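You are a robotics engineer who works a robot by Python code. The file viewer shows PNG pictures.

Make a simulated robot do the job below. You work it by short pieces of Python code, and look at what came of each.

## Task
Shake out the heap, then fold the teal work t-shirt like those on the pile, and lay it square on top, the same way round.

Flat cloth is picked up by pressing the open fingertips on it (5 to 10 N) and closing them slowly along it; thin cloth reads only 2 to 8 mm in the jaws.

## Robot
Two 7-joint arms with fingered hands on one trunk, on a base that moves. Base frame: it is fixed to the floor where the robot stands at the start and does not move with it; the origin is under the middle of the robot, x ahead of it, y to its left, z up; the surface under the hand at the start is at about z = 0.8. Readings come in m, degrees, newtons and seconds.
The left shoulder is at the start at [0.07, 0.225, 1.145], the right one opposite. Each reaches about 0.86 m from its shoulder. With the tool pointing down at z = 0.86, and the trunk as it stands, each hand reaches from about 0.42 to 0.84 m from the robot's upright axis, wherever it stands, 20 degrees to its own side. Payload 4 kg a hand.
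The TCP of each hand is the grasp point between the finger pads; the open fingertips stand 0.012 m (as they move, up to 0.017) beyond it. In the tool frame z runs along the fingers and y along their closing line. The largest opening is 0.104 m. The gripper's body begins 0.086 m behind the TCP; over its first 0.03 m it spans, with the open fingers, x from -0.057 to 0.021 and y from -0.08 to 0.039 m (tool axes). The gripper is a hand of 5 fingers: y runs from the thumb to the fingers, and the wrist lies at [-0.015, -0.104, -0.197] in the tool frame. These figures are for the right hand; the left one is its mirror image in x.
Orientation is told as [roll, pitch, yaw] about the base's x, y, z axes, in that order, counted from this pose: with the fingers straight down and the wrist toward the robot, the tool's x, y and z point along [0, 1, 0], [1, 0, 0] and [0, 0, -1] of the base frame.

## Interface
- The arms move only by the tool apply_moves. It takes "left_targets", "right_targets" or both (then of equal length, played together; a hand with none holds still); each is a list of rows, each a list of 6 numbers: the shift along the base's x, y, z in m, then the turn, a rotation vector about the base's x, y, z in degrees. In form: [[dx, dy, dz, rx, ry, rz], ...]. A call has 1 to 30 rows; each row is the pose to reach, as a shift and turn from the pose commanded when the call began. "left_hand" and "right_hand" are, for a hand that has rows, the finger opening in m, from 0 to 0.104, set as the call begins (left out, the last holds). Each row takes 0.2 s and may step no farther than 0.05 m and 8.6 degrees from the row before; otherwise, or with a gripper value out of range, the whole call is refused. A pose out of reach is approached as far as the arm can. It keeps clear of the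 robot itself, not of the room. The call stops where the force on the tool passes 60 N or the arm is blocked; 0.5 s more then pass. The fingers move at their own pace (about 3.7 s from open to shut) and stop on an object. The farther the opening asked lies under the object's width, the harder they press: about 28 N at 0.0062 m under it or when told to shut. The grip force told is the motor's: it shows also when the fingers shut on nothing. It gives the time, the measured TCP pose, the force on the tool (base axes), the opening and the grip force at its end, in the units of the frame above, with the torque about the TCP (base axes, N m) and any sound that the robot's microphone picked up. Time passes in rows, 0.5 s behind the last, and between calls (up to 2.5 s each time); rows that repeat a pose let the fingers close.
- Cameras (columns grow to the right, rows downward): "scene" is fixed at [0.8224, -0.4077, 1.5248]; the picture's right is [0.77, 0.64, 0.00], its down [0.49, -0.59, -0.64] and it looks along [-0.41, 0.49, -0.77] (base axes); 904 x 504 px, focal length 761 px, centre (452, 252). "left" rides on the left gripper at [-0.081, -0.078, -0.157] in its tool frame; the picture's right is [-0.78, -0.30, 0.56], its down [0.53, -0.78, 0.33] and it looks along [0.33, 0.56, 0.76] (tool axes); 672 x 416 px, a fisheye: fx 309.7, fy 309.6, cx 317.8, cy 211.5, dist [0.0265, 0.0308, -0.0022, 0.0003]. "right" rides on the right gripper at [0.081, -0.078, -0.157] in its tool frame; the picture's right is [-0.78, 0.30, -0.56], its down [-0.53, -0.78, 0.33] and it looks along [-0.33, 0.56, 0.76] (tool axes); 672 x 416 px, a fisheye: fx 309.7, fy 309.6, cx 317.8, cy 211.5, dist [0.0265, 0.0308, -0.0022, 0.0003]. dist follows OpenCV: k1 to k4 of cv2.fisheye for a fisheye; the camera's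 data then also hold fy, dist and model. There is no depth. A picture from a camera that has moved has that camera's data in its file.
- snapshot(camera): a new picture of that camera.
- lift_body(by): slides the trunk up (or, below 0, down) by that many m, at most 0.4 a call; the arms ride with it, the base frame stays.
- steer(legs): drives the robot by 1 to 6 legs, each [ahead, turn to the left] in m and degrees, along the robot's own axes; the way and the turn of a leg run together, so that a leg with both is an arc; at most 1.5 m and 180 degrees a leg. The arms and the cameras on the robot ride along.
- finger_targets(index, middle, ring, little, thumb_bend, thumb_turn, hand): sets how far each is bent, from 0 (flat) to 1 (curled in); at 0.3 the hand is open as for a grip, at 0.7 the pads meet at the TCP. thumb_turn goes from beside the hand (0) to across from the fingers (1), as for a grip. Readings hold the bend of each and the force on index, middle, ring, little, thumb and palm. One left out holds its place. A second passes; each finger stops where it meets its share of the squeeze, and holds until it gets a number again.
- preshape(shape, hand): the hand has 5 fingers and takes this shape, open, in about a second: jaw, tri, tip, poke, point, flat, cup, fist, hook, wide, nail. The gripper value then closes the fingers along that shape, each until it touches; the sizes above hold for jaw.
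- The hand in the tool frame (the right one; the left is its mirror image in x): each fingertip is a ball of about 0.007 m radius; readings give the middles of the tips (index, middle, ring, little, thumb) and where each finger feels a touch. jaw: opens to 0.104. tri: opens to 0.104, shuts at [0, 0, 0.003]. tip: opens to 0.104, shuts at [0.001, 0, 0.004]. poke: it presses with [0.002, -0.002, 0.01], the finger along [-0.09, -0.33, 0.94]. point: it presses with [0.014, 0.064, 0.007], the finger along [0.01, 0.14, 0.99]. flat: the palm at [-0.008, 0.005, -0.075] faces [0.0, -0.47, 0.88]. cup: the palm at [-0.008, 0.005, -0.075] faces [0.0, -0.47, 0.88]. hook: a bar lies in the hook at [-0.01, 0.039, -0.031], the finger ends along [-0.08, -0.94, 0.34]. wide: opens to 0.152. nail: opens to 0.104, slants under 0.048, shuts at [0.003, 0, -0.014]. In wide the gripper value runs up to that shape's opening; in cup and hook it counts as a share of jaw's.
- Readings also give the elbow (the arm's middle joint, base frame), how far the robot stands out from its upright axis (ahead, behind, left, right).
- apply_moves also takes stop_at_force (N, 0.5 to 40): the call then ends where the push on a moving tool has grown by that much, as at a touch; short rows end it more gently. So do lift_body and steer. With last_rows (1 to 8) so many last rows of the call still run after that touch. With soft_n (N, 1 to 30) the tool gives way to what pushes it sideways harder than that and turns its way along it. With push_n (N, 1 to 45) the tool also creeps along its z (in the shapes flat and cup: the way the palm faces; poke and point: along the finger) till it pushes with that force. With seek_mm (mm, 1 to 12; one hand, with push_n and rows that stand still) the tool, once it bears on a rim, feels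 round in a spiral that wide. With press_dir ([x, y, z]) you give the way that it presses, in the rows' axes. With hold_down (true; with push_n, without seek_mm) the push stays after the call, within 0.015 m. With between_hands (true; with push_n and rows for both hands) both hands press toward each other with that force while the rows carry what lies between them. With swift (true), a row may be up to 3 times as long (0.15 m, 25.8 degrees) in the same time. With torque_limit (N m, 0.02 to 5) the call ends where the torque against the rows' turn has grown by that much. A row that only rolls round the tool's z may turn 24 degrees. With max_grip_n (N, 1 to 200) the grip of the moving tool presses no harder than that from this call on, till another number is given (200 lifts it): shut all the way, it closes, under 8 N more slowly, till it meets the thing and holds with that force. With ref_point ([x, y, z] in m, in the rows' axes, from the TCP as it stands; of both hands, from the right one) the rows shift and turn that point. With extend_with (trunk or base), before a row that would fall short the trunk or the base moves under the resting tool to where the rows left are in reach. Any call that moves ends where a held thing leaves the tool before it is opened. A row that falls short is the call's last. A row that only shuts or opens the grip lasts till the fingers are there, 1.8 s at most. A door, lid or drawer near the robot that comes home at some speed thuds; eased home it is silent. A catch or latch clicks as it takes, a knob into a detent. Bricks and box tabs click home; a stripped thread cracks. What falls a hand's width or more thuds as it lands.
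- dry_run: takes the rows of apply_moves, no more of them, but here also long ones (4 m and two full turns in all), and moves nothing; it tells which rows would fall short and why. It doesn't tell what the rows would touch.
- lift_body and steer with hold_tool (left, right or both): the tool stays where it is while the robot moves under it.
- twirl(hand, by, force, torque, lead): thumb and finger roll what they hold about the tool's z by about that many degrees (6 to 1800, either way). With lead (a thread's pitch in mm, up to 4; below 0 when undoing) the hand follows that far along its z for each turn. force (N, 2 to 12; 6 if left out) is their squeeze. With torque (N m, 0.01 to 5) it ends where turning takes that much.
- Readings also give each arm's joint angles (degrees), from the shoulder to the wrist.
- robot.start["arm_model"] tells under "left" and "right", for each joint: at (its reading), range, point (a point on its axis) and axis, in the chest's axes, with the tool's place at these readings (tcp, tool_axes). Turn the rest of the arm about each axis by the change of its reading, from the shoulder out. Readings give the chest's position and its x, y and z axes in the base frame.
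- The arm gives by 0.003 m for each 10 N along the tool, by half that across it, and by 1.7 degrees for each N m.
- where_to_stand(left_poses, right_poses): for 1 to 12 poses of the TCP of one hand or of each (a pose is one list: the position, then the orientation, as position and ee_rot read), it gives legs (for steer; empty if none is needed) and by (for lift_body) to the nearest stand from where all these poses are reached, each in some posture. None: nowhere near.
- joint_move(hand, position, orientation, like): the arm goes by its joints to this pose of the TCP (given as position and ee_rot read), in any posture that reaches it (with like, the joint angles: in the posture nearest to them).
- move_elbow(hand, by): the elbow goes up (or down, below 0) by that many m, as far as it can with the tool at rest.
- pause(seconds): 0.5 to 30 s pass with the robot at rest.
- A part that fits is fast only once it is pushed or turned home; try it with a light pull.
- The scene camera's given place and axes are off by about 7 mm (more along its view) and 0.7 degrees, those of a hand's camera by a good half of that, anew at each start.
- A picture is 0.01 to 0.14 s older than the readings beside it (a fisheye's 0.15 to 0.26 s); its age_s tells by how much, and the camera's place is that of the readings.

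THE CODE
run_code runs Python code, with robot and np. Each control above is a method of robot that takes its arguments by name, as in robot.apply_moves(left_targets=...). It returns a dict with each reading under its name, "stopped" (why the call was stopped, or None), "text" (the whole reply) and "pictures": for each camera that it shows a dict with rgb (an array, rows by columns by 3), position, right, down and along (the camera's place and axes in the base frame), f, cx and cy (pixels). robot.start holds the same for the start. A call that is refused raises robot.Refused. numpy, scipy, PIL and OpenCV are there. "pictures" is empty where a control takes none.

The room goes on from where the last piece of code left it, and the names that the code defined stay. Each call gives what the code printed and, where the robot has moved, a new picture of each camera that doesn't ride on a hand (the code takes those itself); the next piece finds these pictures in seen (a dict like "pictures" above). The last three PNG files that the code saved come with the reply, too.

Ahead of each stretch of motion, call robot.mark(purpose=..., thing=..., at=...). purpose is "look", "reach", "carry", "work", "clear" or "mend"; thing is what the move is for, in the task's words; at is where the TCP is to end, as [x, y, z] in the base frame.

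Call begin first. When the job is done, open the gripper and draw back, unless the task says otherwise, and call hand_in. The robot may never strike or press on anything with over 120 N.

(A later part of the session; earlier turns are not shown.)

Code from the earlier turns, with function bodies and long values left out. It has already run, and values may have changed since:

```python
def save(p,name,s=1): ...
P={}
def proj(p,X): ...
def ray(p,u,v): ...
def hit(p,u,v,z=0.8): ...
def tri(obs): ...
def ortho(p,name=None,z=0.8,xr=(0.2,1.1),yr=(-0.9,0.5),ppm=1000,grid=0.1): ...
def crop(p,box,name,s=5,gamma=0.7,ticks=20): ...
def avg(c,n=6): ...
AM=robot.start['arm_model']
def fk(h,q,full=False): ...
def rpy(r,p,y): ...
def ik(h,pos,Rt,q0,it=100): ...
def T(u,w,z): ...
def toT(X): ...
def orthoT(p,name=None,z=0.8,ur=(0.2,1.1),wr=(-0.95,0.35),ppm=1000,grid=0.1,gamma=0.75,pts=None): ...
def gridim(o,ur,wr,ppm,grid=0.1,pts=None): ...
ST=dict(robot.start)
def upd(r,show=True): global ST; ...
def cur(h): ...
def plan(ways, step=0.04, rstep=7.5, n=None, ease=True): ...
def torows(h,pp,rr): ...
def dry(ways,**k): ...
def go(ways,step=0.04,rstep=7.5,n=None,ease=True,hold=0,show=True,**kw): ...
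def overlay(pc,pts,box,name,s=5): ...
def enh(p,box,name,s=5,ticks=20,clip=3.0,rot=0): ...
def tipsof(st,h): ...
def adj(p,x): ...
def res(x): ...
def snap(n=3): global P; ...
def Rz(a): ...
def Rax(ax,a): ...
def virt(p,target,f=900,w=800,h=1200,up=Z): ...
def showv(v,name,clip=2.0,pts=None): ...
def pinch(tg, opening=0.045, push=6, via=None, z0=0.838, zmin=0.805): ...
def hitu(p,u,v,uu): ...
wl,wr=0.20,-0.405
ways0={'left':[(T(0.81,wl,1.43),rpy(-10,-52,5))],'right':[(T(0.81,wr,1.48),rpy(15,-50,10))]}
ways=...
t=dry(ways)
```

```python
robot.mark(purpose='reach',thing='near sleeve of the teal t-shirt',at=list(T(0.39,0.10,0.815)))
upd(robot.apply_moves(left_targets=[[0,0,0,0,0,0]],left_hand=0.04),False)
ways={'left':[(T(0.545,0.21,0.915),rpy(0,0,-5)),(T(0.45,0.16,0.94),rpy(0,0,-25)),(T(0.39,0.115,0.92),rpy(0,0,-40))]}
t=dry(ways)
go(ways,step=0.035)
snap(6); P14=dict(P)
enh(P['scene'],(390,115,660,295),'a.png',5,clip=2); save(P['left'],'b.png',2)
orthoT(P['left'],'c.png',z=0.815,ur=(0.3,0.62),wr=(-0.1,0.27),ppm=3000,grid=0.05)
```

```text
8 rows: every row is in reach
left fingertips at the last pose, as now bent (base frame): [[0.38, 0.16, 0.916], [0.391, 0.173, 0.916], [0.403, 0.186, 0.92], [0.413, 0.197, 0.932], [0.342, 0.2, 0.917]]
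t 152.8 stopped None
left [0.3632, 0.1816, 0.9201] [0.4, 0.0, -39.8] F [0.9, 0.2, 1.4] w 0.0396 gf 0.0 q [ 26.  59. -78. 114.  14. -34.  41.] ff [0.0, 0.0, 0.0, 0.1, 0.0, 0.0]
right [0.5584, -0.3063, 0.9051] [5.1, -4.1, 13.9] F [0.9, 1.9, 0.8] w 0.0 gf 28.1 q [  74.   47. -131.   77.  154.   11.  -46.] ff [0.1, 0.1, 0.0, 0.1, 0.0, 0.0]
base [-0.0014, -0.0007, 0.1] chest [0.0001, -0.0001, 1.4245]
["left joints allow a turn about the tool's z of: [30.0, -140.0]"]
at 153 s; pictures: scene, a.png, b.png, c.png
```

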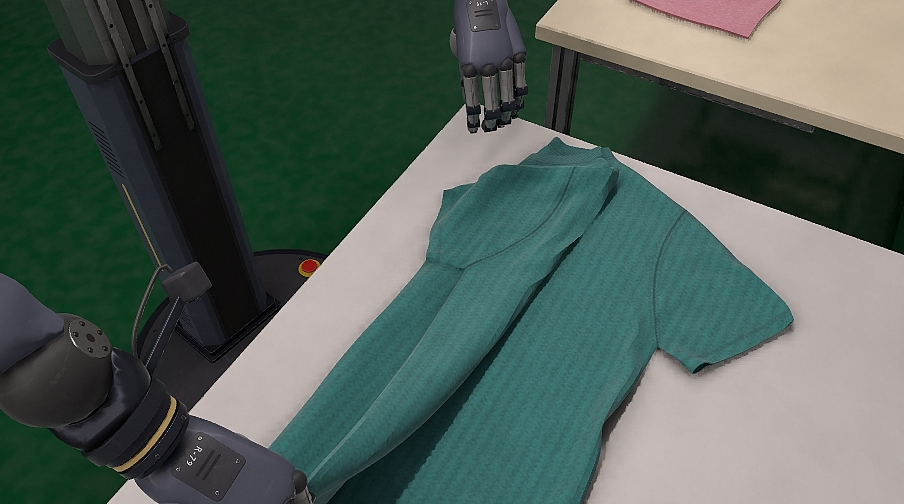

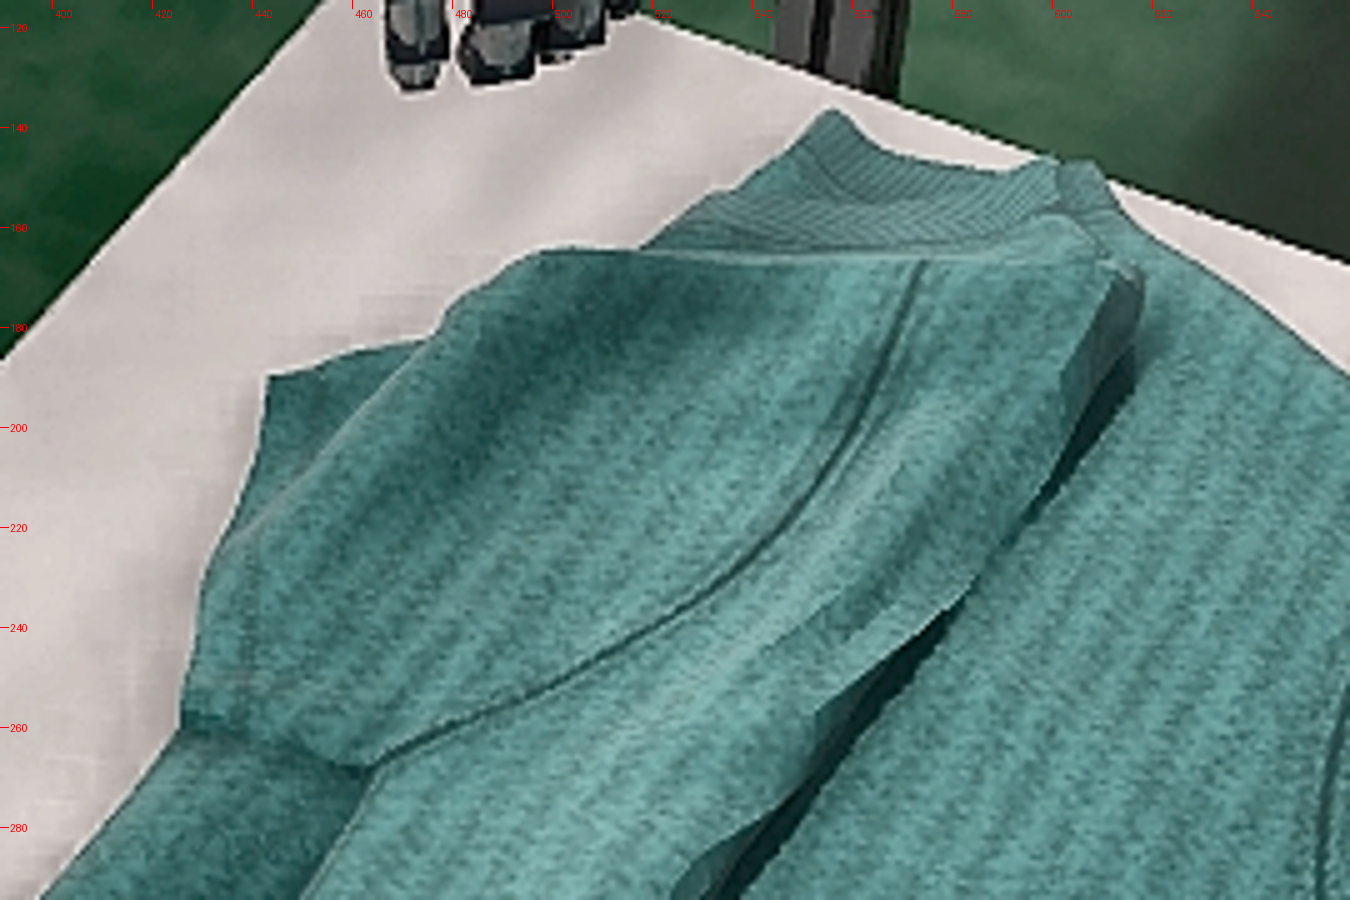

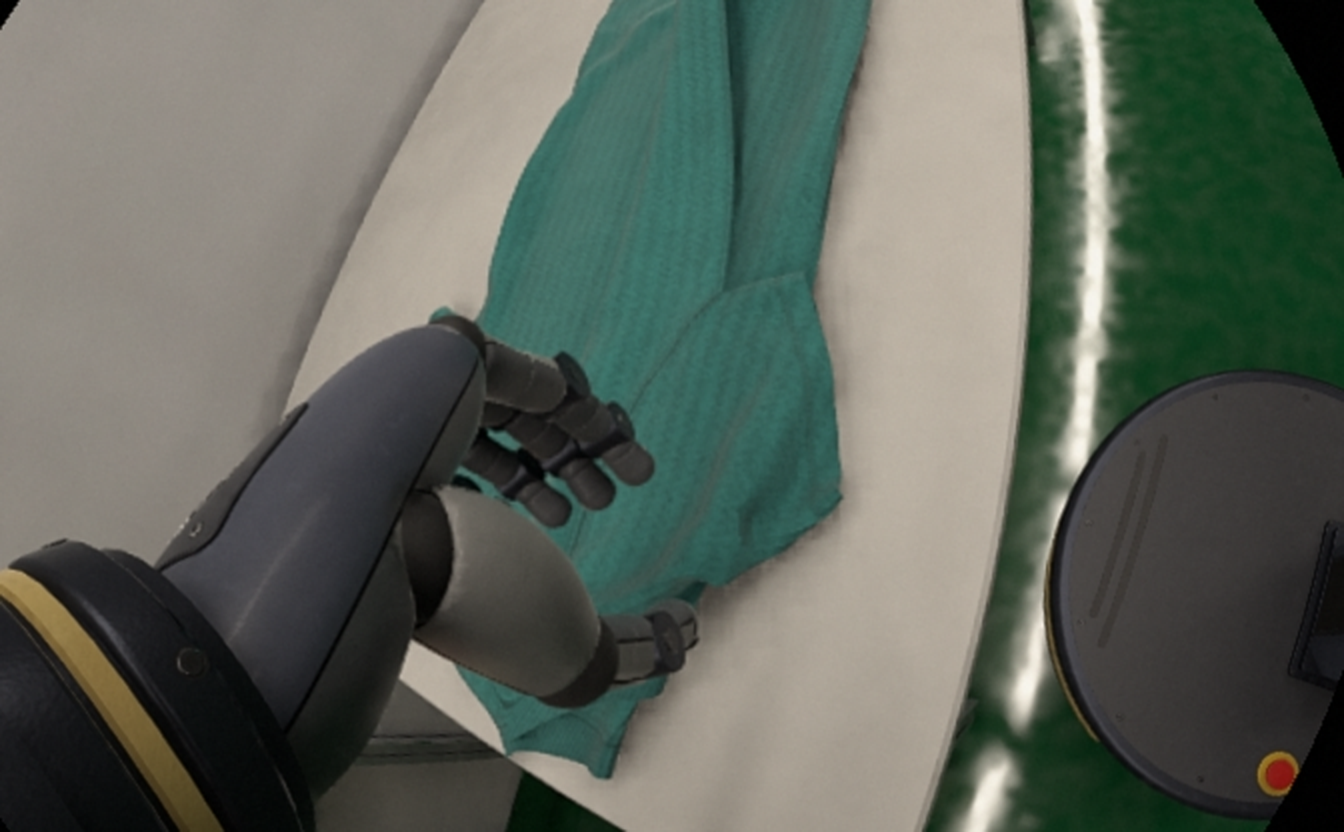

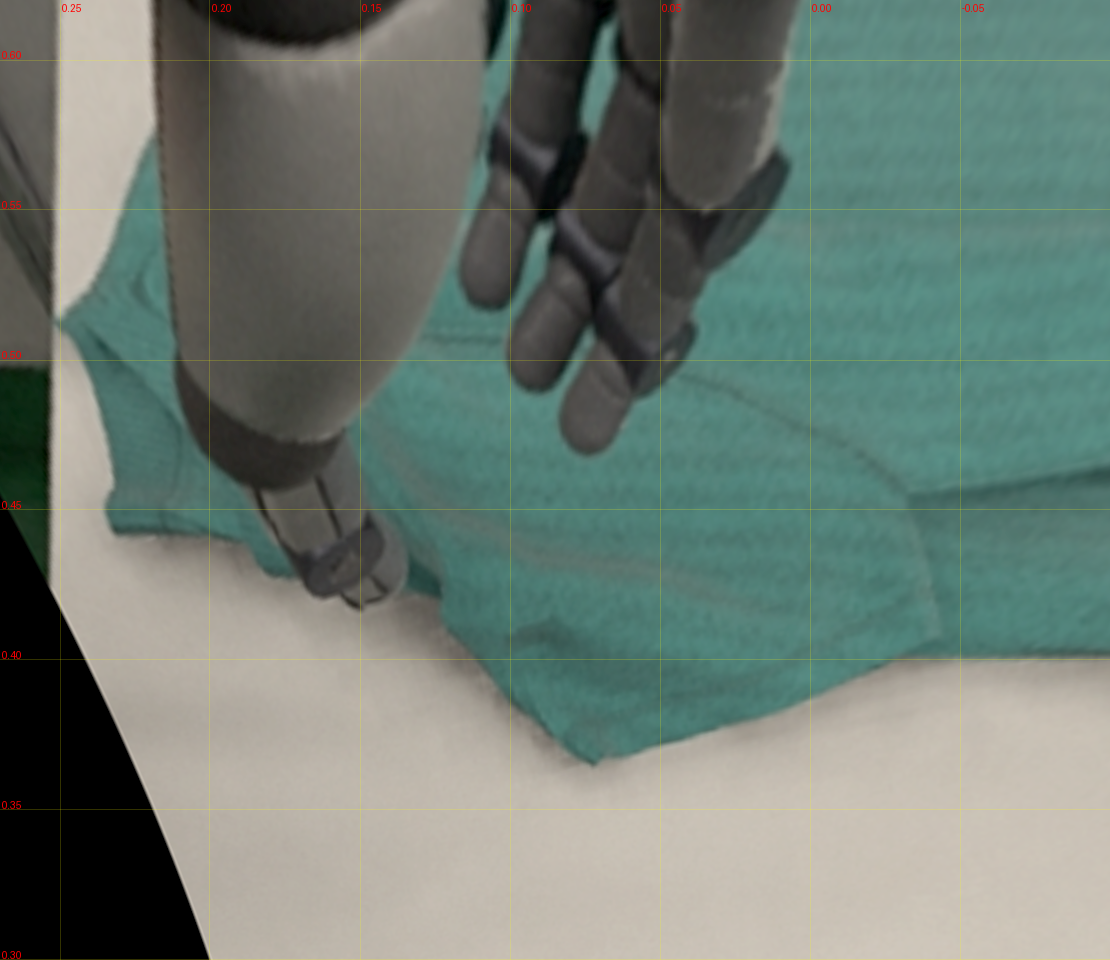

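```python
robot.mark(purpose='reach',thing='near sleeve of the teal t-shirt',at=list(T(0.383,0.078,0.815)))
pinch({'left':(0.383,0.078,rpy(0,0,5))},opening=0.03)
robot.mark(purpose='work',thing='teal t-shirt: spread the near side flat',at=list(T(0.27,0.085,0.98)))
ways={'left':[(T(0.378,0.08,0.87),None),(T(0.36,0.085,0.97),rpy(0,0,-5))],
      'right':[(T(0.47,-0.40,0.93),rpy(5,-3,14)),(T(0.42,-0.40,0.96),rpy(5,-2,14))]}
t=dry(ways)
if t.startswith('every'):
    go(ways,step=0.03)
    snap(3); save(P['left'],'a.png',2); orthoT(P['scene'],'c.png',z=0.805,ur=(0.15,1.0),wr=(-0.55,0.4),ppm=1000)
```

```text
8 rows: every row is in reach
left fingertips at the last pose, as now bent (base frame): [[0.391, 0.141, 0.834], [0.389, 0.158, 0.834], [0.389, 0.175, 0.838], [0.389, 0.191, 0.85], [0.335, 0.143, 0.835]]
touch [('left', array([0.383, 0.077, 0.814]), [-0.9, 0.0, 3.4])] stopped in row 6 (left hand): the force on the tool changed by as much as was asked; the commanded pose now lies on the row's line, as far along as the tool got
t 159.4 stopped None
left [0.3636, 0.1443, 0.8144] [0.1, -0.1, 5.0] F [-0.8, 1.3, 6.7] w 0.0 gf 27.9 q [  6.  33. -65.  95. -19. -58.  84.] ff [0.0, 0.0, 0.0, 0.0, 0.0, 0.0]
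right [0.558, -0.3063, 0.9051] [5.1, -4.1, 13.9] F [0.6, 0.6, -0.6] w 0.0 gf 28.0 q [  73.   47. -131.   77.  154.   11.  -46.] ff [0.1, 0.0, 0.0, 0.1, 0.0, 0.0]
base [-0.0014, -0.0007, 0.1] chest [-0.0004, -0.0003, 1.4252]
5 rows: every row is in reach
left fingertips at the last pose, as now bent (base frame): [[0.347, 0.139, 0.962], [0.34, 0.16, 0.965], [0.34, 0.175, 0.968], [0.344, 0.19, 0.98], [0.343, 0.149, 0.967]]
right fingertips at the last pose, as now bent (base frame): [[0.492, -0.309, 0.955], [0.488, -0.33, 0.955], [0.491, -0.346, 0.958], [0.495, -0.361, 0.968], [0.482, -0.318, 0.957]]
t 161.6 stopped None
left [0.3386, 0.1476, 0.9686] [-0.4, 0.4, -5.1] F [1.0, -0.6, -0.2] w 0.0 gf 27.8 q [  9.  48. -62. 129.  -6. -72.  69.] ff [0.1, 0.0, 0.0, 0.0, 0.0, 0.0]
right [0.4845, -0.3193, 0.9599] [5.1, -1.9, 13.7] F [1.7, 1.2, -0.4] w 0.0 gf 28.2 q [  91.   57. -148.  100.  162.   18.  -54.] ff [0.0, 0.0, 0.0, 0.0, 0.0, 0.0]
base [-0.0014, -0.0007, 0.1] chest [0.0002, -0.0001, 1.4254]
["left joints allow a turn about the tool's z of: [290.0, -90.0]", "right joints allow a turn about the tool's z of: [0.0, -180.0]"]
at 162 s; pictures: scene, a.png, c.png
```

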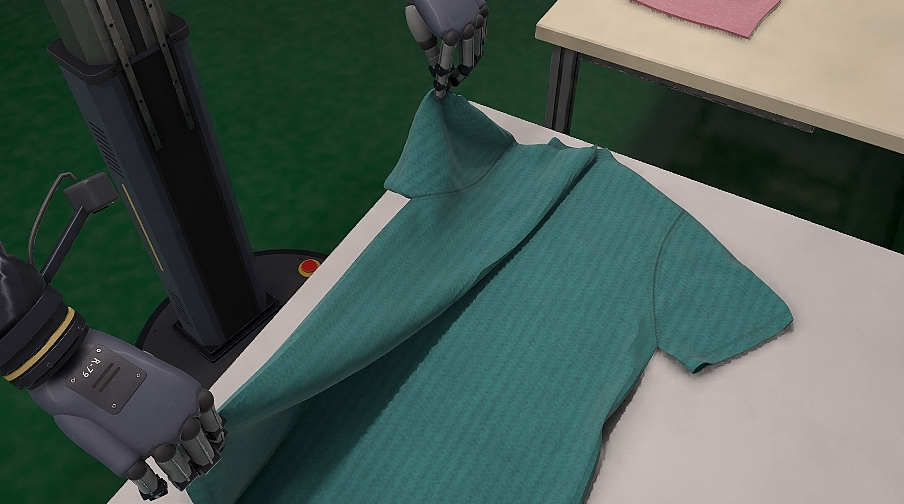

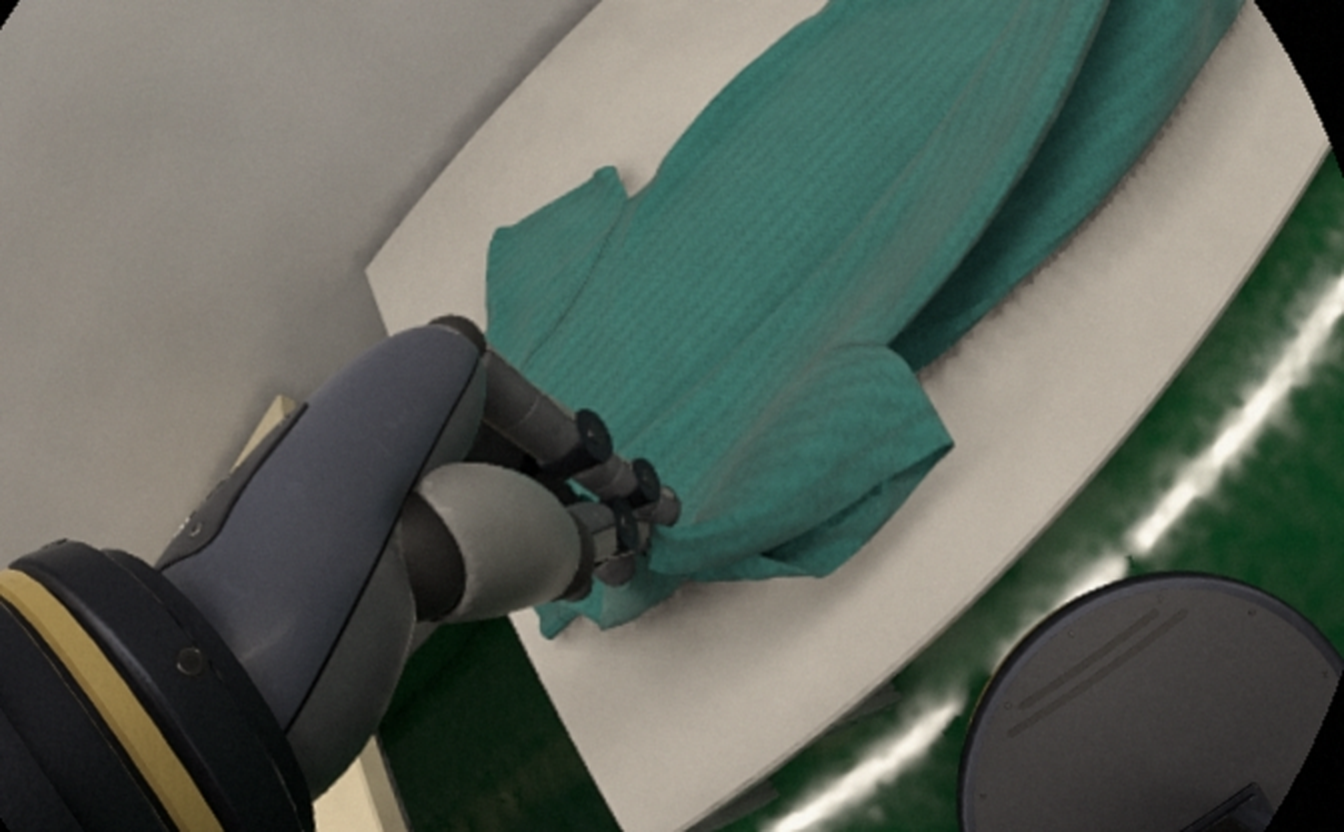

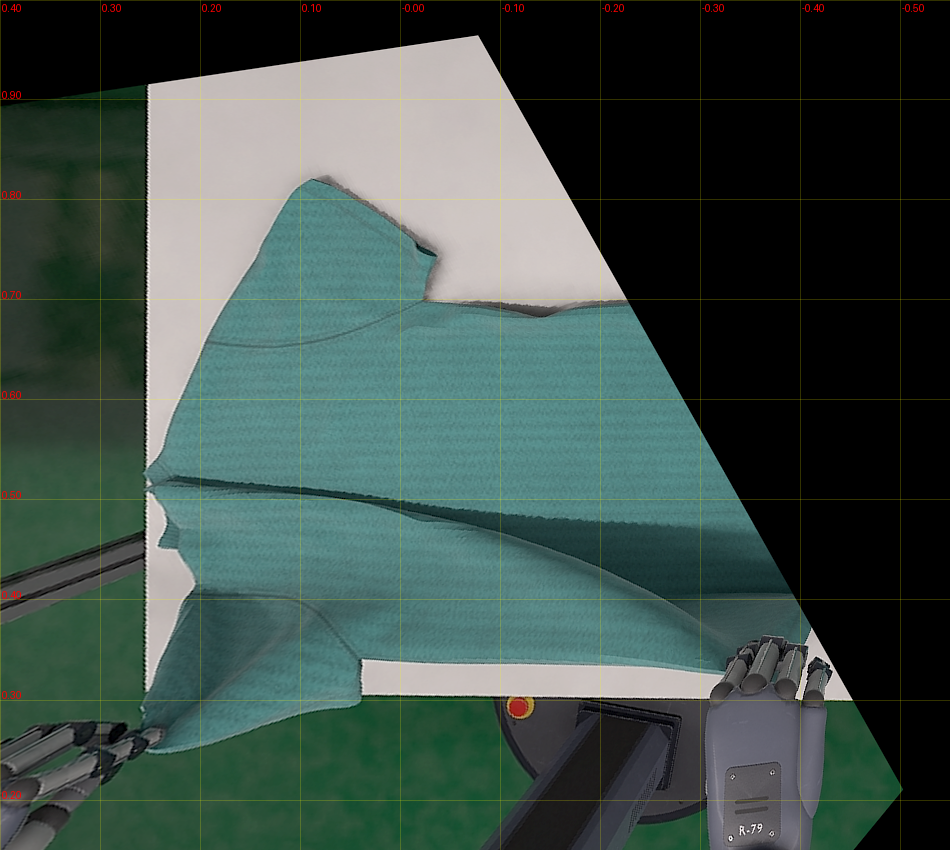

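```python
print(ST['right_elbow'],ST['left_elbow'])
ways={'left':[(T(0.29,0.085,1.02),rpy(0,5,-25)),(T(0.225,0.085,1.01),rpy(0,5,-50)),(T(0.17,0.085,0.95),rpy(0,0,-65))],
      'right':[(T(0.37,-0.40,0.975),rpy(3,0,10)),(T(0.315,-0.40,0.95),rpy(0,3,8)),(T(0.265,-0.40,0.895),rpy(0,5,5))]}
t=dry(ways)
```

```text
[0.261, -0.495, 1.411] [0.114, 0.457, 1.194]
10 rows: left hand would fall short: row 5, 6, 7 (row 5: joint 4 at its end (1 is at the shoulder); short by 0.014 m and 5.0 degrees; another posture of the arm reaches the last pose; with extend_with the robot looks for a place from which the rows are in reach)
right hand would fall short: row 2, 3, 4, 5, 6, 7, 8 (row 2: joint 3, 5 at its end (1 is at the shoulder); short by 0.019 m and 2.0 degrees; another posture of the arm reaches the last pose; with extend_with the robot looks for a place from which the rows are in reach)
left fingertips at the last pose, as now bent (base frame): [[0.149, 0.102, 0.944], [0.163, 0.12, 0.947], [0.177, 0.126, 0.95], [0.192, 0.13, 0.962], [0.157, 0.109, 0.949]]
right fingertips at the last pose, as now bent (base frame): [[0.34, -0.339, 0.888], [0.333, -0.358, 0.891], [0.334, -0.374, 0.895], [0.337, -0.389, 0.907], [0.329, -0.346, 0.892]]
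at 162 s; pictures: scene
```

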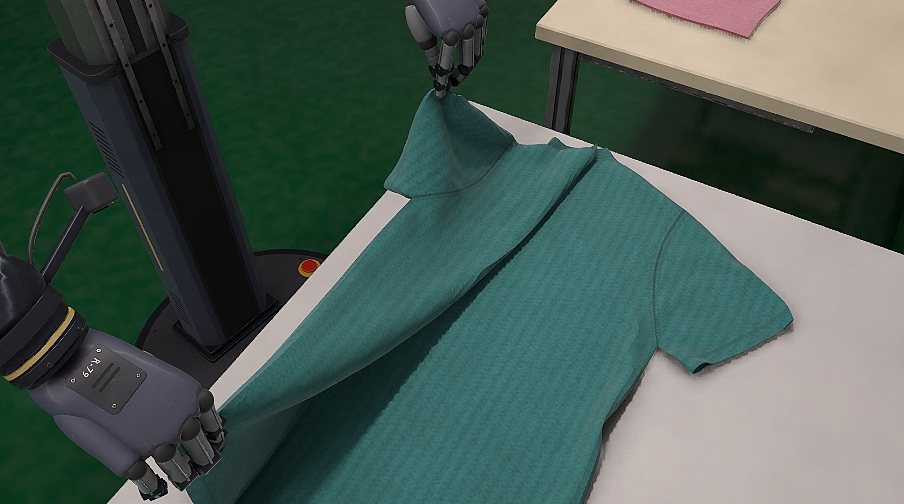

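```python
def chest():
    return np.array(ST['chest position']), np.array(ST['chest axes']).T
def family(h,pos,Rt,q0=None,cp=None,cR=None):
    c,Rc=chest(); c=c if cp is None else cp; Rc=Rc if cR is None else cR
    pl=Rc.T@(np.array(pos)-c); Rl=Rc.T@Rt; rg=np.array(AM[h]['range']); rs=np.random.RandomState(0); sols=[]
    for i in range(40):
        q,e=ik(h,pl,Rl,rs.uniform(rg[:,0]*0.8,rg[:,1]*0.8),80)
        if e<1e-3: sols.append((fk(h,q,True)[2][3][2]+c[2],q))
    sols.sort(key=lambda s:(s[1][5]>0,s[0]))
    last=None
    for z,q in sols:
        if last is None or abs(z-last)>0.025: print('  elbow z %.2f'%z,q.round()); last=z
print('now'); family('right',*cur('right'))
print('end'); family('right',T(0.265,-0.40,0.895),rpy(0,0,10))
for yaw in (30,50):
    ways={'right':[(T(0.37,-0.40,0.975),rpy(3,-5,(14+yaw)/2)),(T(0.315,-0.40,0.95),rpy(0,-5,yaw)),(T(0.265,-0.40,0.895),rpy(0,0,yaw))]}
    t=dry(ways)
```

```text
now
  elbow z 1.10 [  4.   2.  26. 100.  28. -76. -38.]
  elbow z 1.13 [ 20. -18.  52. 100.  11. -85. -64.]
  elbow z 1.22 [  4.  53. -26. 100.  46. -40.  14.]
  elbow z 1.25 [ 10.  59. -37. 100.  45. -35.  21.]
  elbow z 1.29 [ 25.  65. -59. 100.  41. -28.  35.]
  elbow z 1.33 [ 45.  68. -86. 100.  33. -23.  52.]
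  elbow z 1.21 [   2.   51.  -22.  100. -134.   42. -170.]
  elbow z 1.24 [   7.   56.  -32.  100. -134.   37. -163.]
  elbow z 1.31 [  38.   67.  -76.  100. -143.   24. -135.]
  elbow z 1.40 [ 89.  -8. 144. 100. 142.  65.  43.]
end
  elbow z 1.11 [-11. -16.  46. 110.  30. -72. -63.]
  elbow z 1.16 [-32.  23.  12. 110.  36. -45. -17.]
  elbow z 1.19 [-33.  34.   4. 110.  33. -39.  -3.]
  elbow z 1.27 [  64.  -14.  136.  110.  -14.  -85. -141.]
  elbow z 1.31 [ -3.  73. -56. 110. -12. -28.  83.]
  elbow z 1.11 [ -13.  -13.   43.  110. -149.   70.  121.]
  elbow z 1.21 [ -33.   43.   -3.  110. -152.   34. -170.]
  elbow z 1.25 [ -31.   54.  -13.  110. -162.   29. -148.]
  elbow z 1.29 [ 69.  -9. 143. 110. 162.  83.  32.]
  elbow z 1.32 [ 12.  75. -74. 110. 162.  29. -87.]
6 rows: every row is in reach
right fingertips at the last pose, as now bent (base frame): [[0.336, -0.335, 0.889], [0.338, -0.356, 0.891], [0.345, -0.371, 0.895], [0.354, -0.383, 0.907], [0.329, -0.347, 0.892]]
8 rows: every row is in reach
right fingertips at the last pose, as now bent (base frame): [[0.332, -0.334, 0.889], [0.341, -0.353, 0.891], [0.353, -0.364, 0.895], [0.365, -0.373, 0.907], [0.329, -0.347, 0.892]]
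at 162 s; pictures: scene
```

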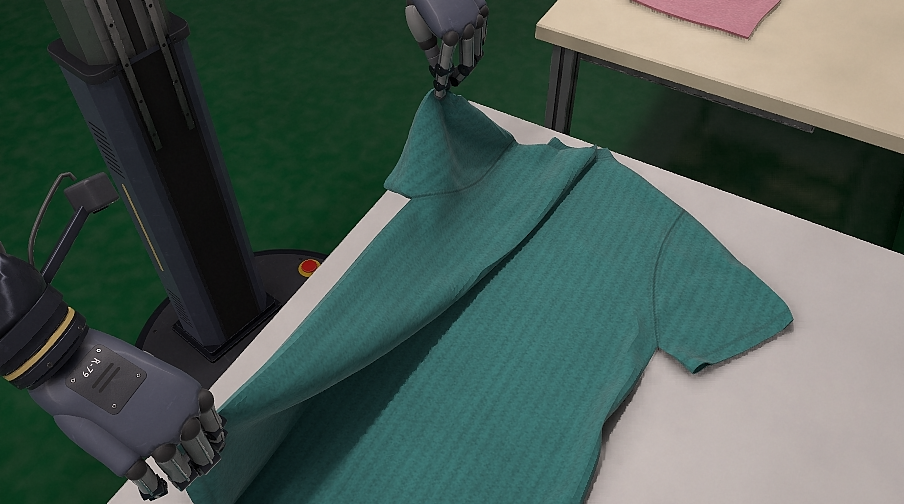

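```python
ways={'left':[(T(0.29,0.085,0.995),rpy(0,8,-15)),(T(0.225,0.085,0.98),rpy(0,12,-30)),(T(0.175,0.085,0.935),rpy(0,12,-45))],
      'right':[(T(0.37,-0.40,0.97),rpy(3,-5,22)),(T(0.315,-0.40,0.945),rpy(0,-5,30)),(T(0.27,-0.40,0.89),rpy(0,0,32))]}
t=dry(ways,step=0.03)
if t.startswith('every'):
    robot.mark(purpose='work',thing='teal t-shirt: spread the near side flat',at=list(T(0.175,0.085,0.935)))
    go(ways,step=0.03)
    snap(3); save(P['left'],'a.png',2); save(P['right'],'b.png',2); orthoT(P['scene'],'c.png',z=0.805,ur=(0.05,0.95),wr=(-0.55,0.4),ppm=1100)
```

```text
9 rows: every row is in reach
left fingertips at the last pose, as now bent (base frame): [[0.157, 0.103, 0.927], [0.165, 0.124, 0.932], [0.176, 0.135, 0.935], [0.191, 0.142, 0.946], [0.163, 0.112, 0.932]]
right fingertips at the last pose, as now bent (base frame): [[0.341, -0.334, 0.884], [0.343, -0.355, 0.886], [0.351, -0.369, 0.89], [0.36, -0.381, 0.902], [0.334, -0.346, 0.887]]
t 164.4 stopped None
left [0.1573, 0.1145, 0.9342] [0.0, 12.1, -45.0] F [1.1, 0.7, 1.1] w 0.0 gf 28.3 q [  5.  52. -83. 134.  -7. -64.  44.] ff [0.0, 0.0, 0.0, 0.0, 0.0, 0.0]
right [0.3369, -0.3457, 0.8897] [-0.1, 0.0, 32.3] F [0.2, 1.9, 0.1] w 0.0 gf 27.7 q [  59.   73. -126.  103.  130.   15.  -61.] ff [0.0, 0.0, 0.0, 0.0, 0.0, 0.1]
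base [-0.0014, -0.0007, 0.1] chest [0.0004, 0.0003, 1.4256]
["left joints allow a turn about the tool's z of: [270.0, -120.0]", "right joints allow a turn about the tool's z of: [40.0, -10.0]"]
at 165 s; pictures: scene, a.png, b.png, c.png
```

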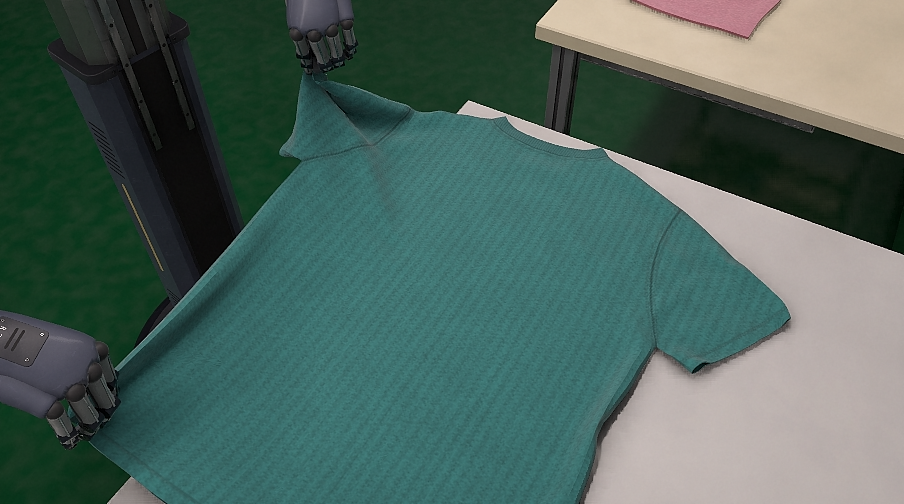

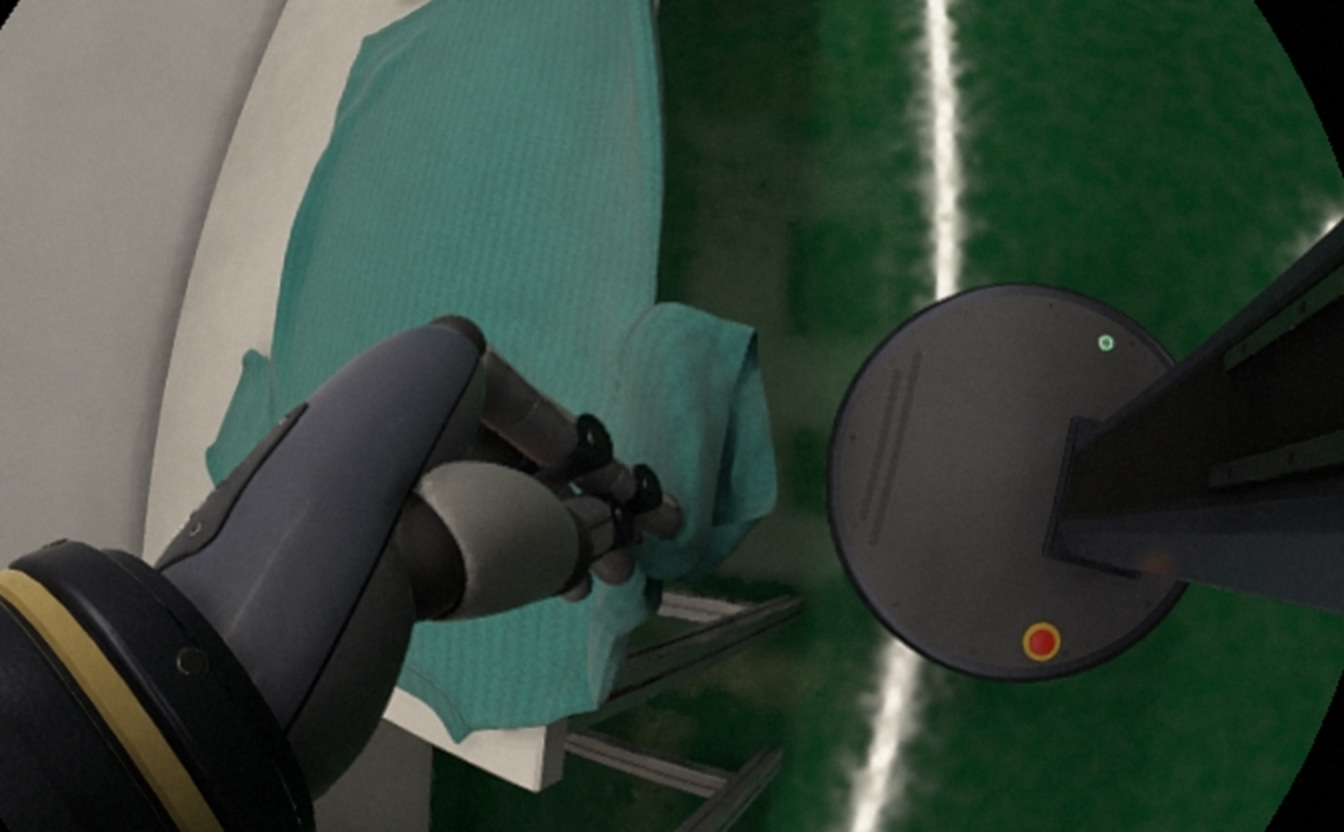

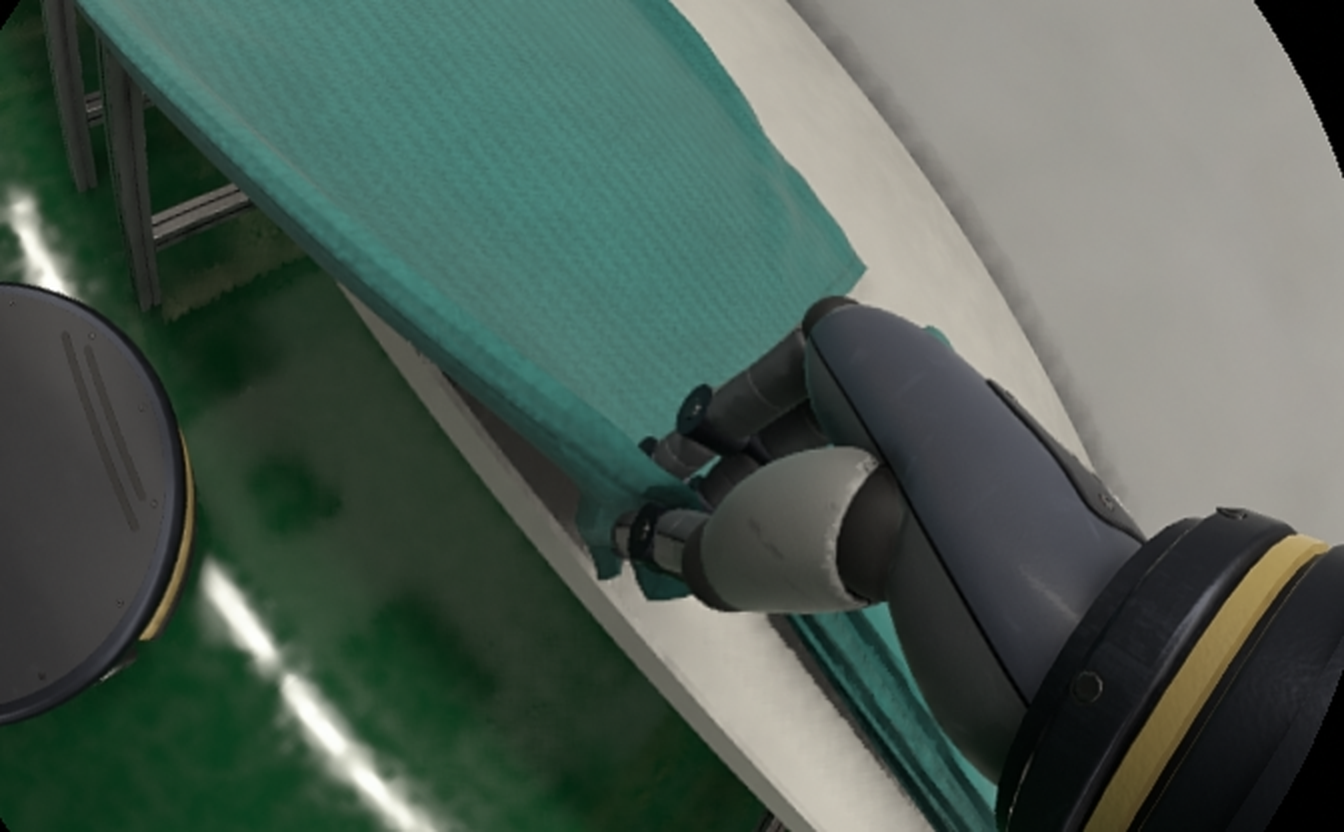

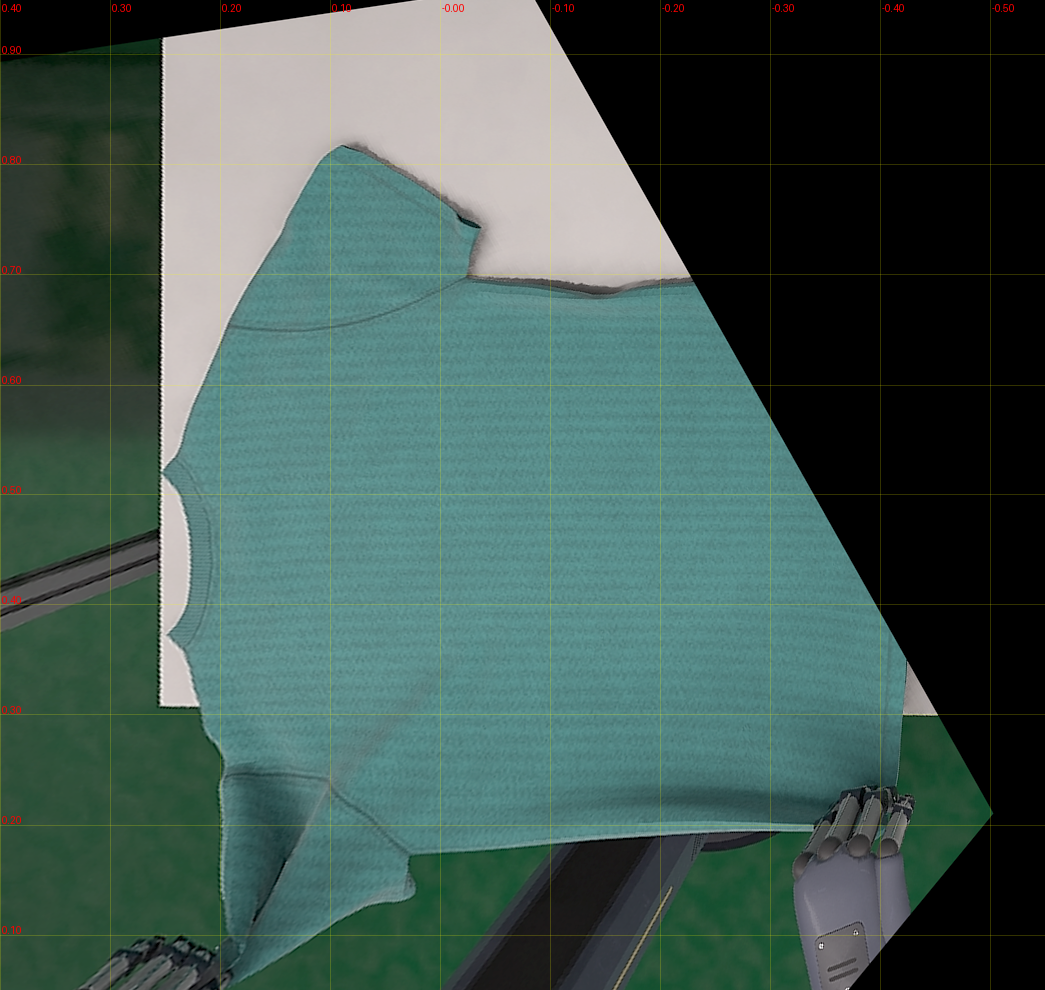

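```python
P15=dict(P)
ways={'left':[(T(0.235,0.085,0.975),rpy(0,12,-30)),(T(0.31,0.085,0.99),rpy(0,10,-15)),(T(0.42,0.085,0.955),rpy(0,8,0)),(T(0.495,0.085,0.865),rpy(0,8,8))],
      'right':[(T(0.285,-0.40,0.89),rpy(0,0,32)),(T(0.31,-0.40,0.888),rpy(0,0,30)),(T(0.345,-0.40,0.872),rpy(0,0,28)),(T(0.372,-0.40,0.845),rpy(0,0,26))]}
t=dry(ways,step=0.03)
if t.startswith('every'):
    robot.mark(purpose='work',thing='teal t-shirt: fold the near side in',at=list(T(0.51,0.085,0.84)))
    go(ways,step=0.03)
    snap(3); save(P['left'],'a.png',2); save(P['right'],'b.png',2); orthoT(P['scene'],'c.png',z=0.812,ur=(0.2,0.9),wr=(-0.5,0.3),ppm=1600,grid=0.05)
```

```text
14 rows: every row is in reach
left fingertips at the last pose, as now bent (base frame): [[0.478, 0.164, 0.86], [0.469, 0.184, 0.862], [0.467, 0.199, 0.866], [0.47, 0.214, 0.877], [0.48, 0.175, 0.864]]
right fingertips at the last pose, as now bent (base frame): [[0.442, -0.317, 0.839], [0.442, -0.338, 0.841], [0.448, -0.353, 0.845], [0.456, -0.366, 0.857], [0.435, -0.327, 0.842]]
t 168.2 stopped None
left [0.4723, 0.171, 0.8652] [0.1, 8.1, 8.1] F [0.4, 1.1, 0.6] w 0.0 gf 27.4 q [ 21.  32. -58.  90.   9. -62.  65.] ff [0.1, 0.0, 0.1, 0.1, 0.1, 0.1]
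right [0.4362, -0.3283, 0.8454] [0.0, 0.1, 26.2] F [0.5, 0.5, 0.7] w 0.0 gf 27.9 q [  58.   56. -123.   85.  140.   13.  -56.] ff [0.0, 0.0, 0.0, 0.0, 0.0, 0.1]
base [-0.0014, -0.0007, 0.1] chest [0.0002, -0.0002, 1.425]
["left joints allow a turn about the tool's z of: [50.0, -130.0]", "right joints allow a turn about the tool's z of: [20.0, -10.0]"]
at 169 s; pictures: scene, a.png, b.png, c.png
```

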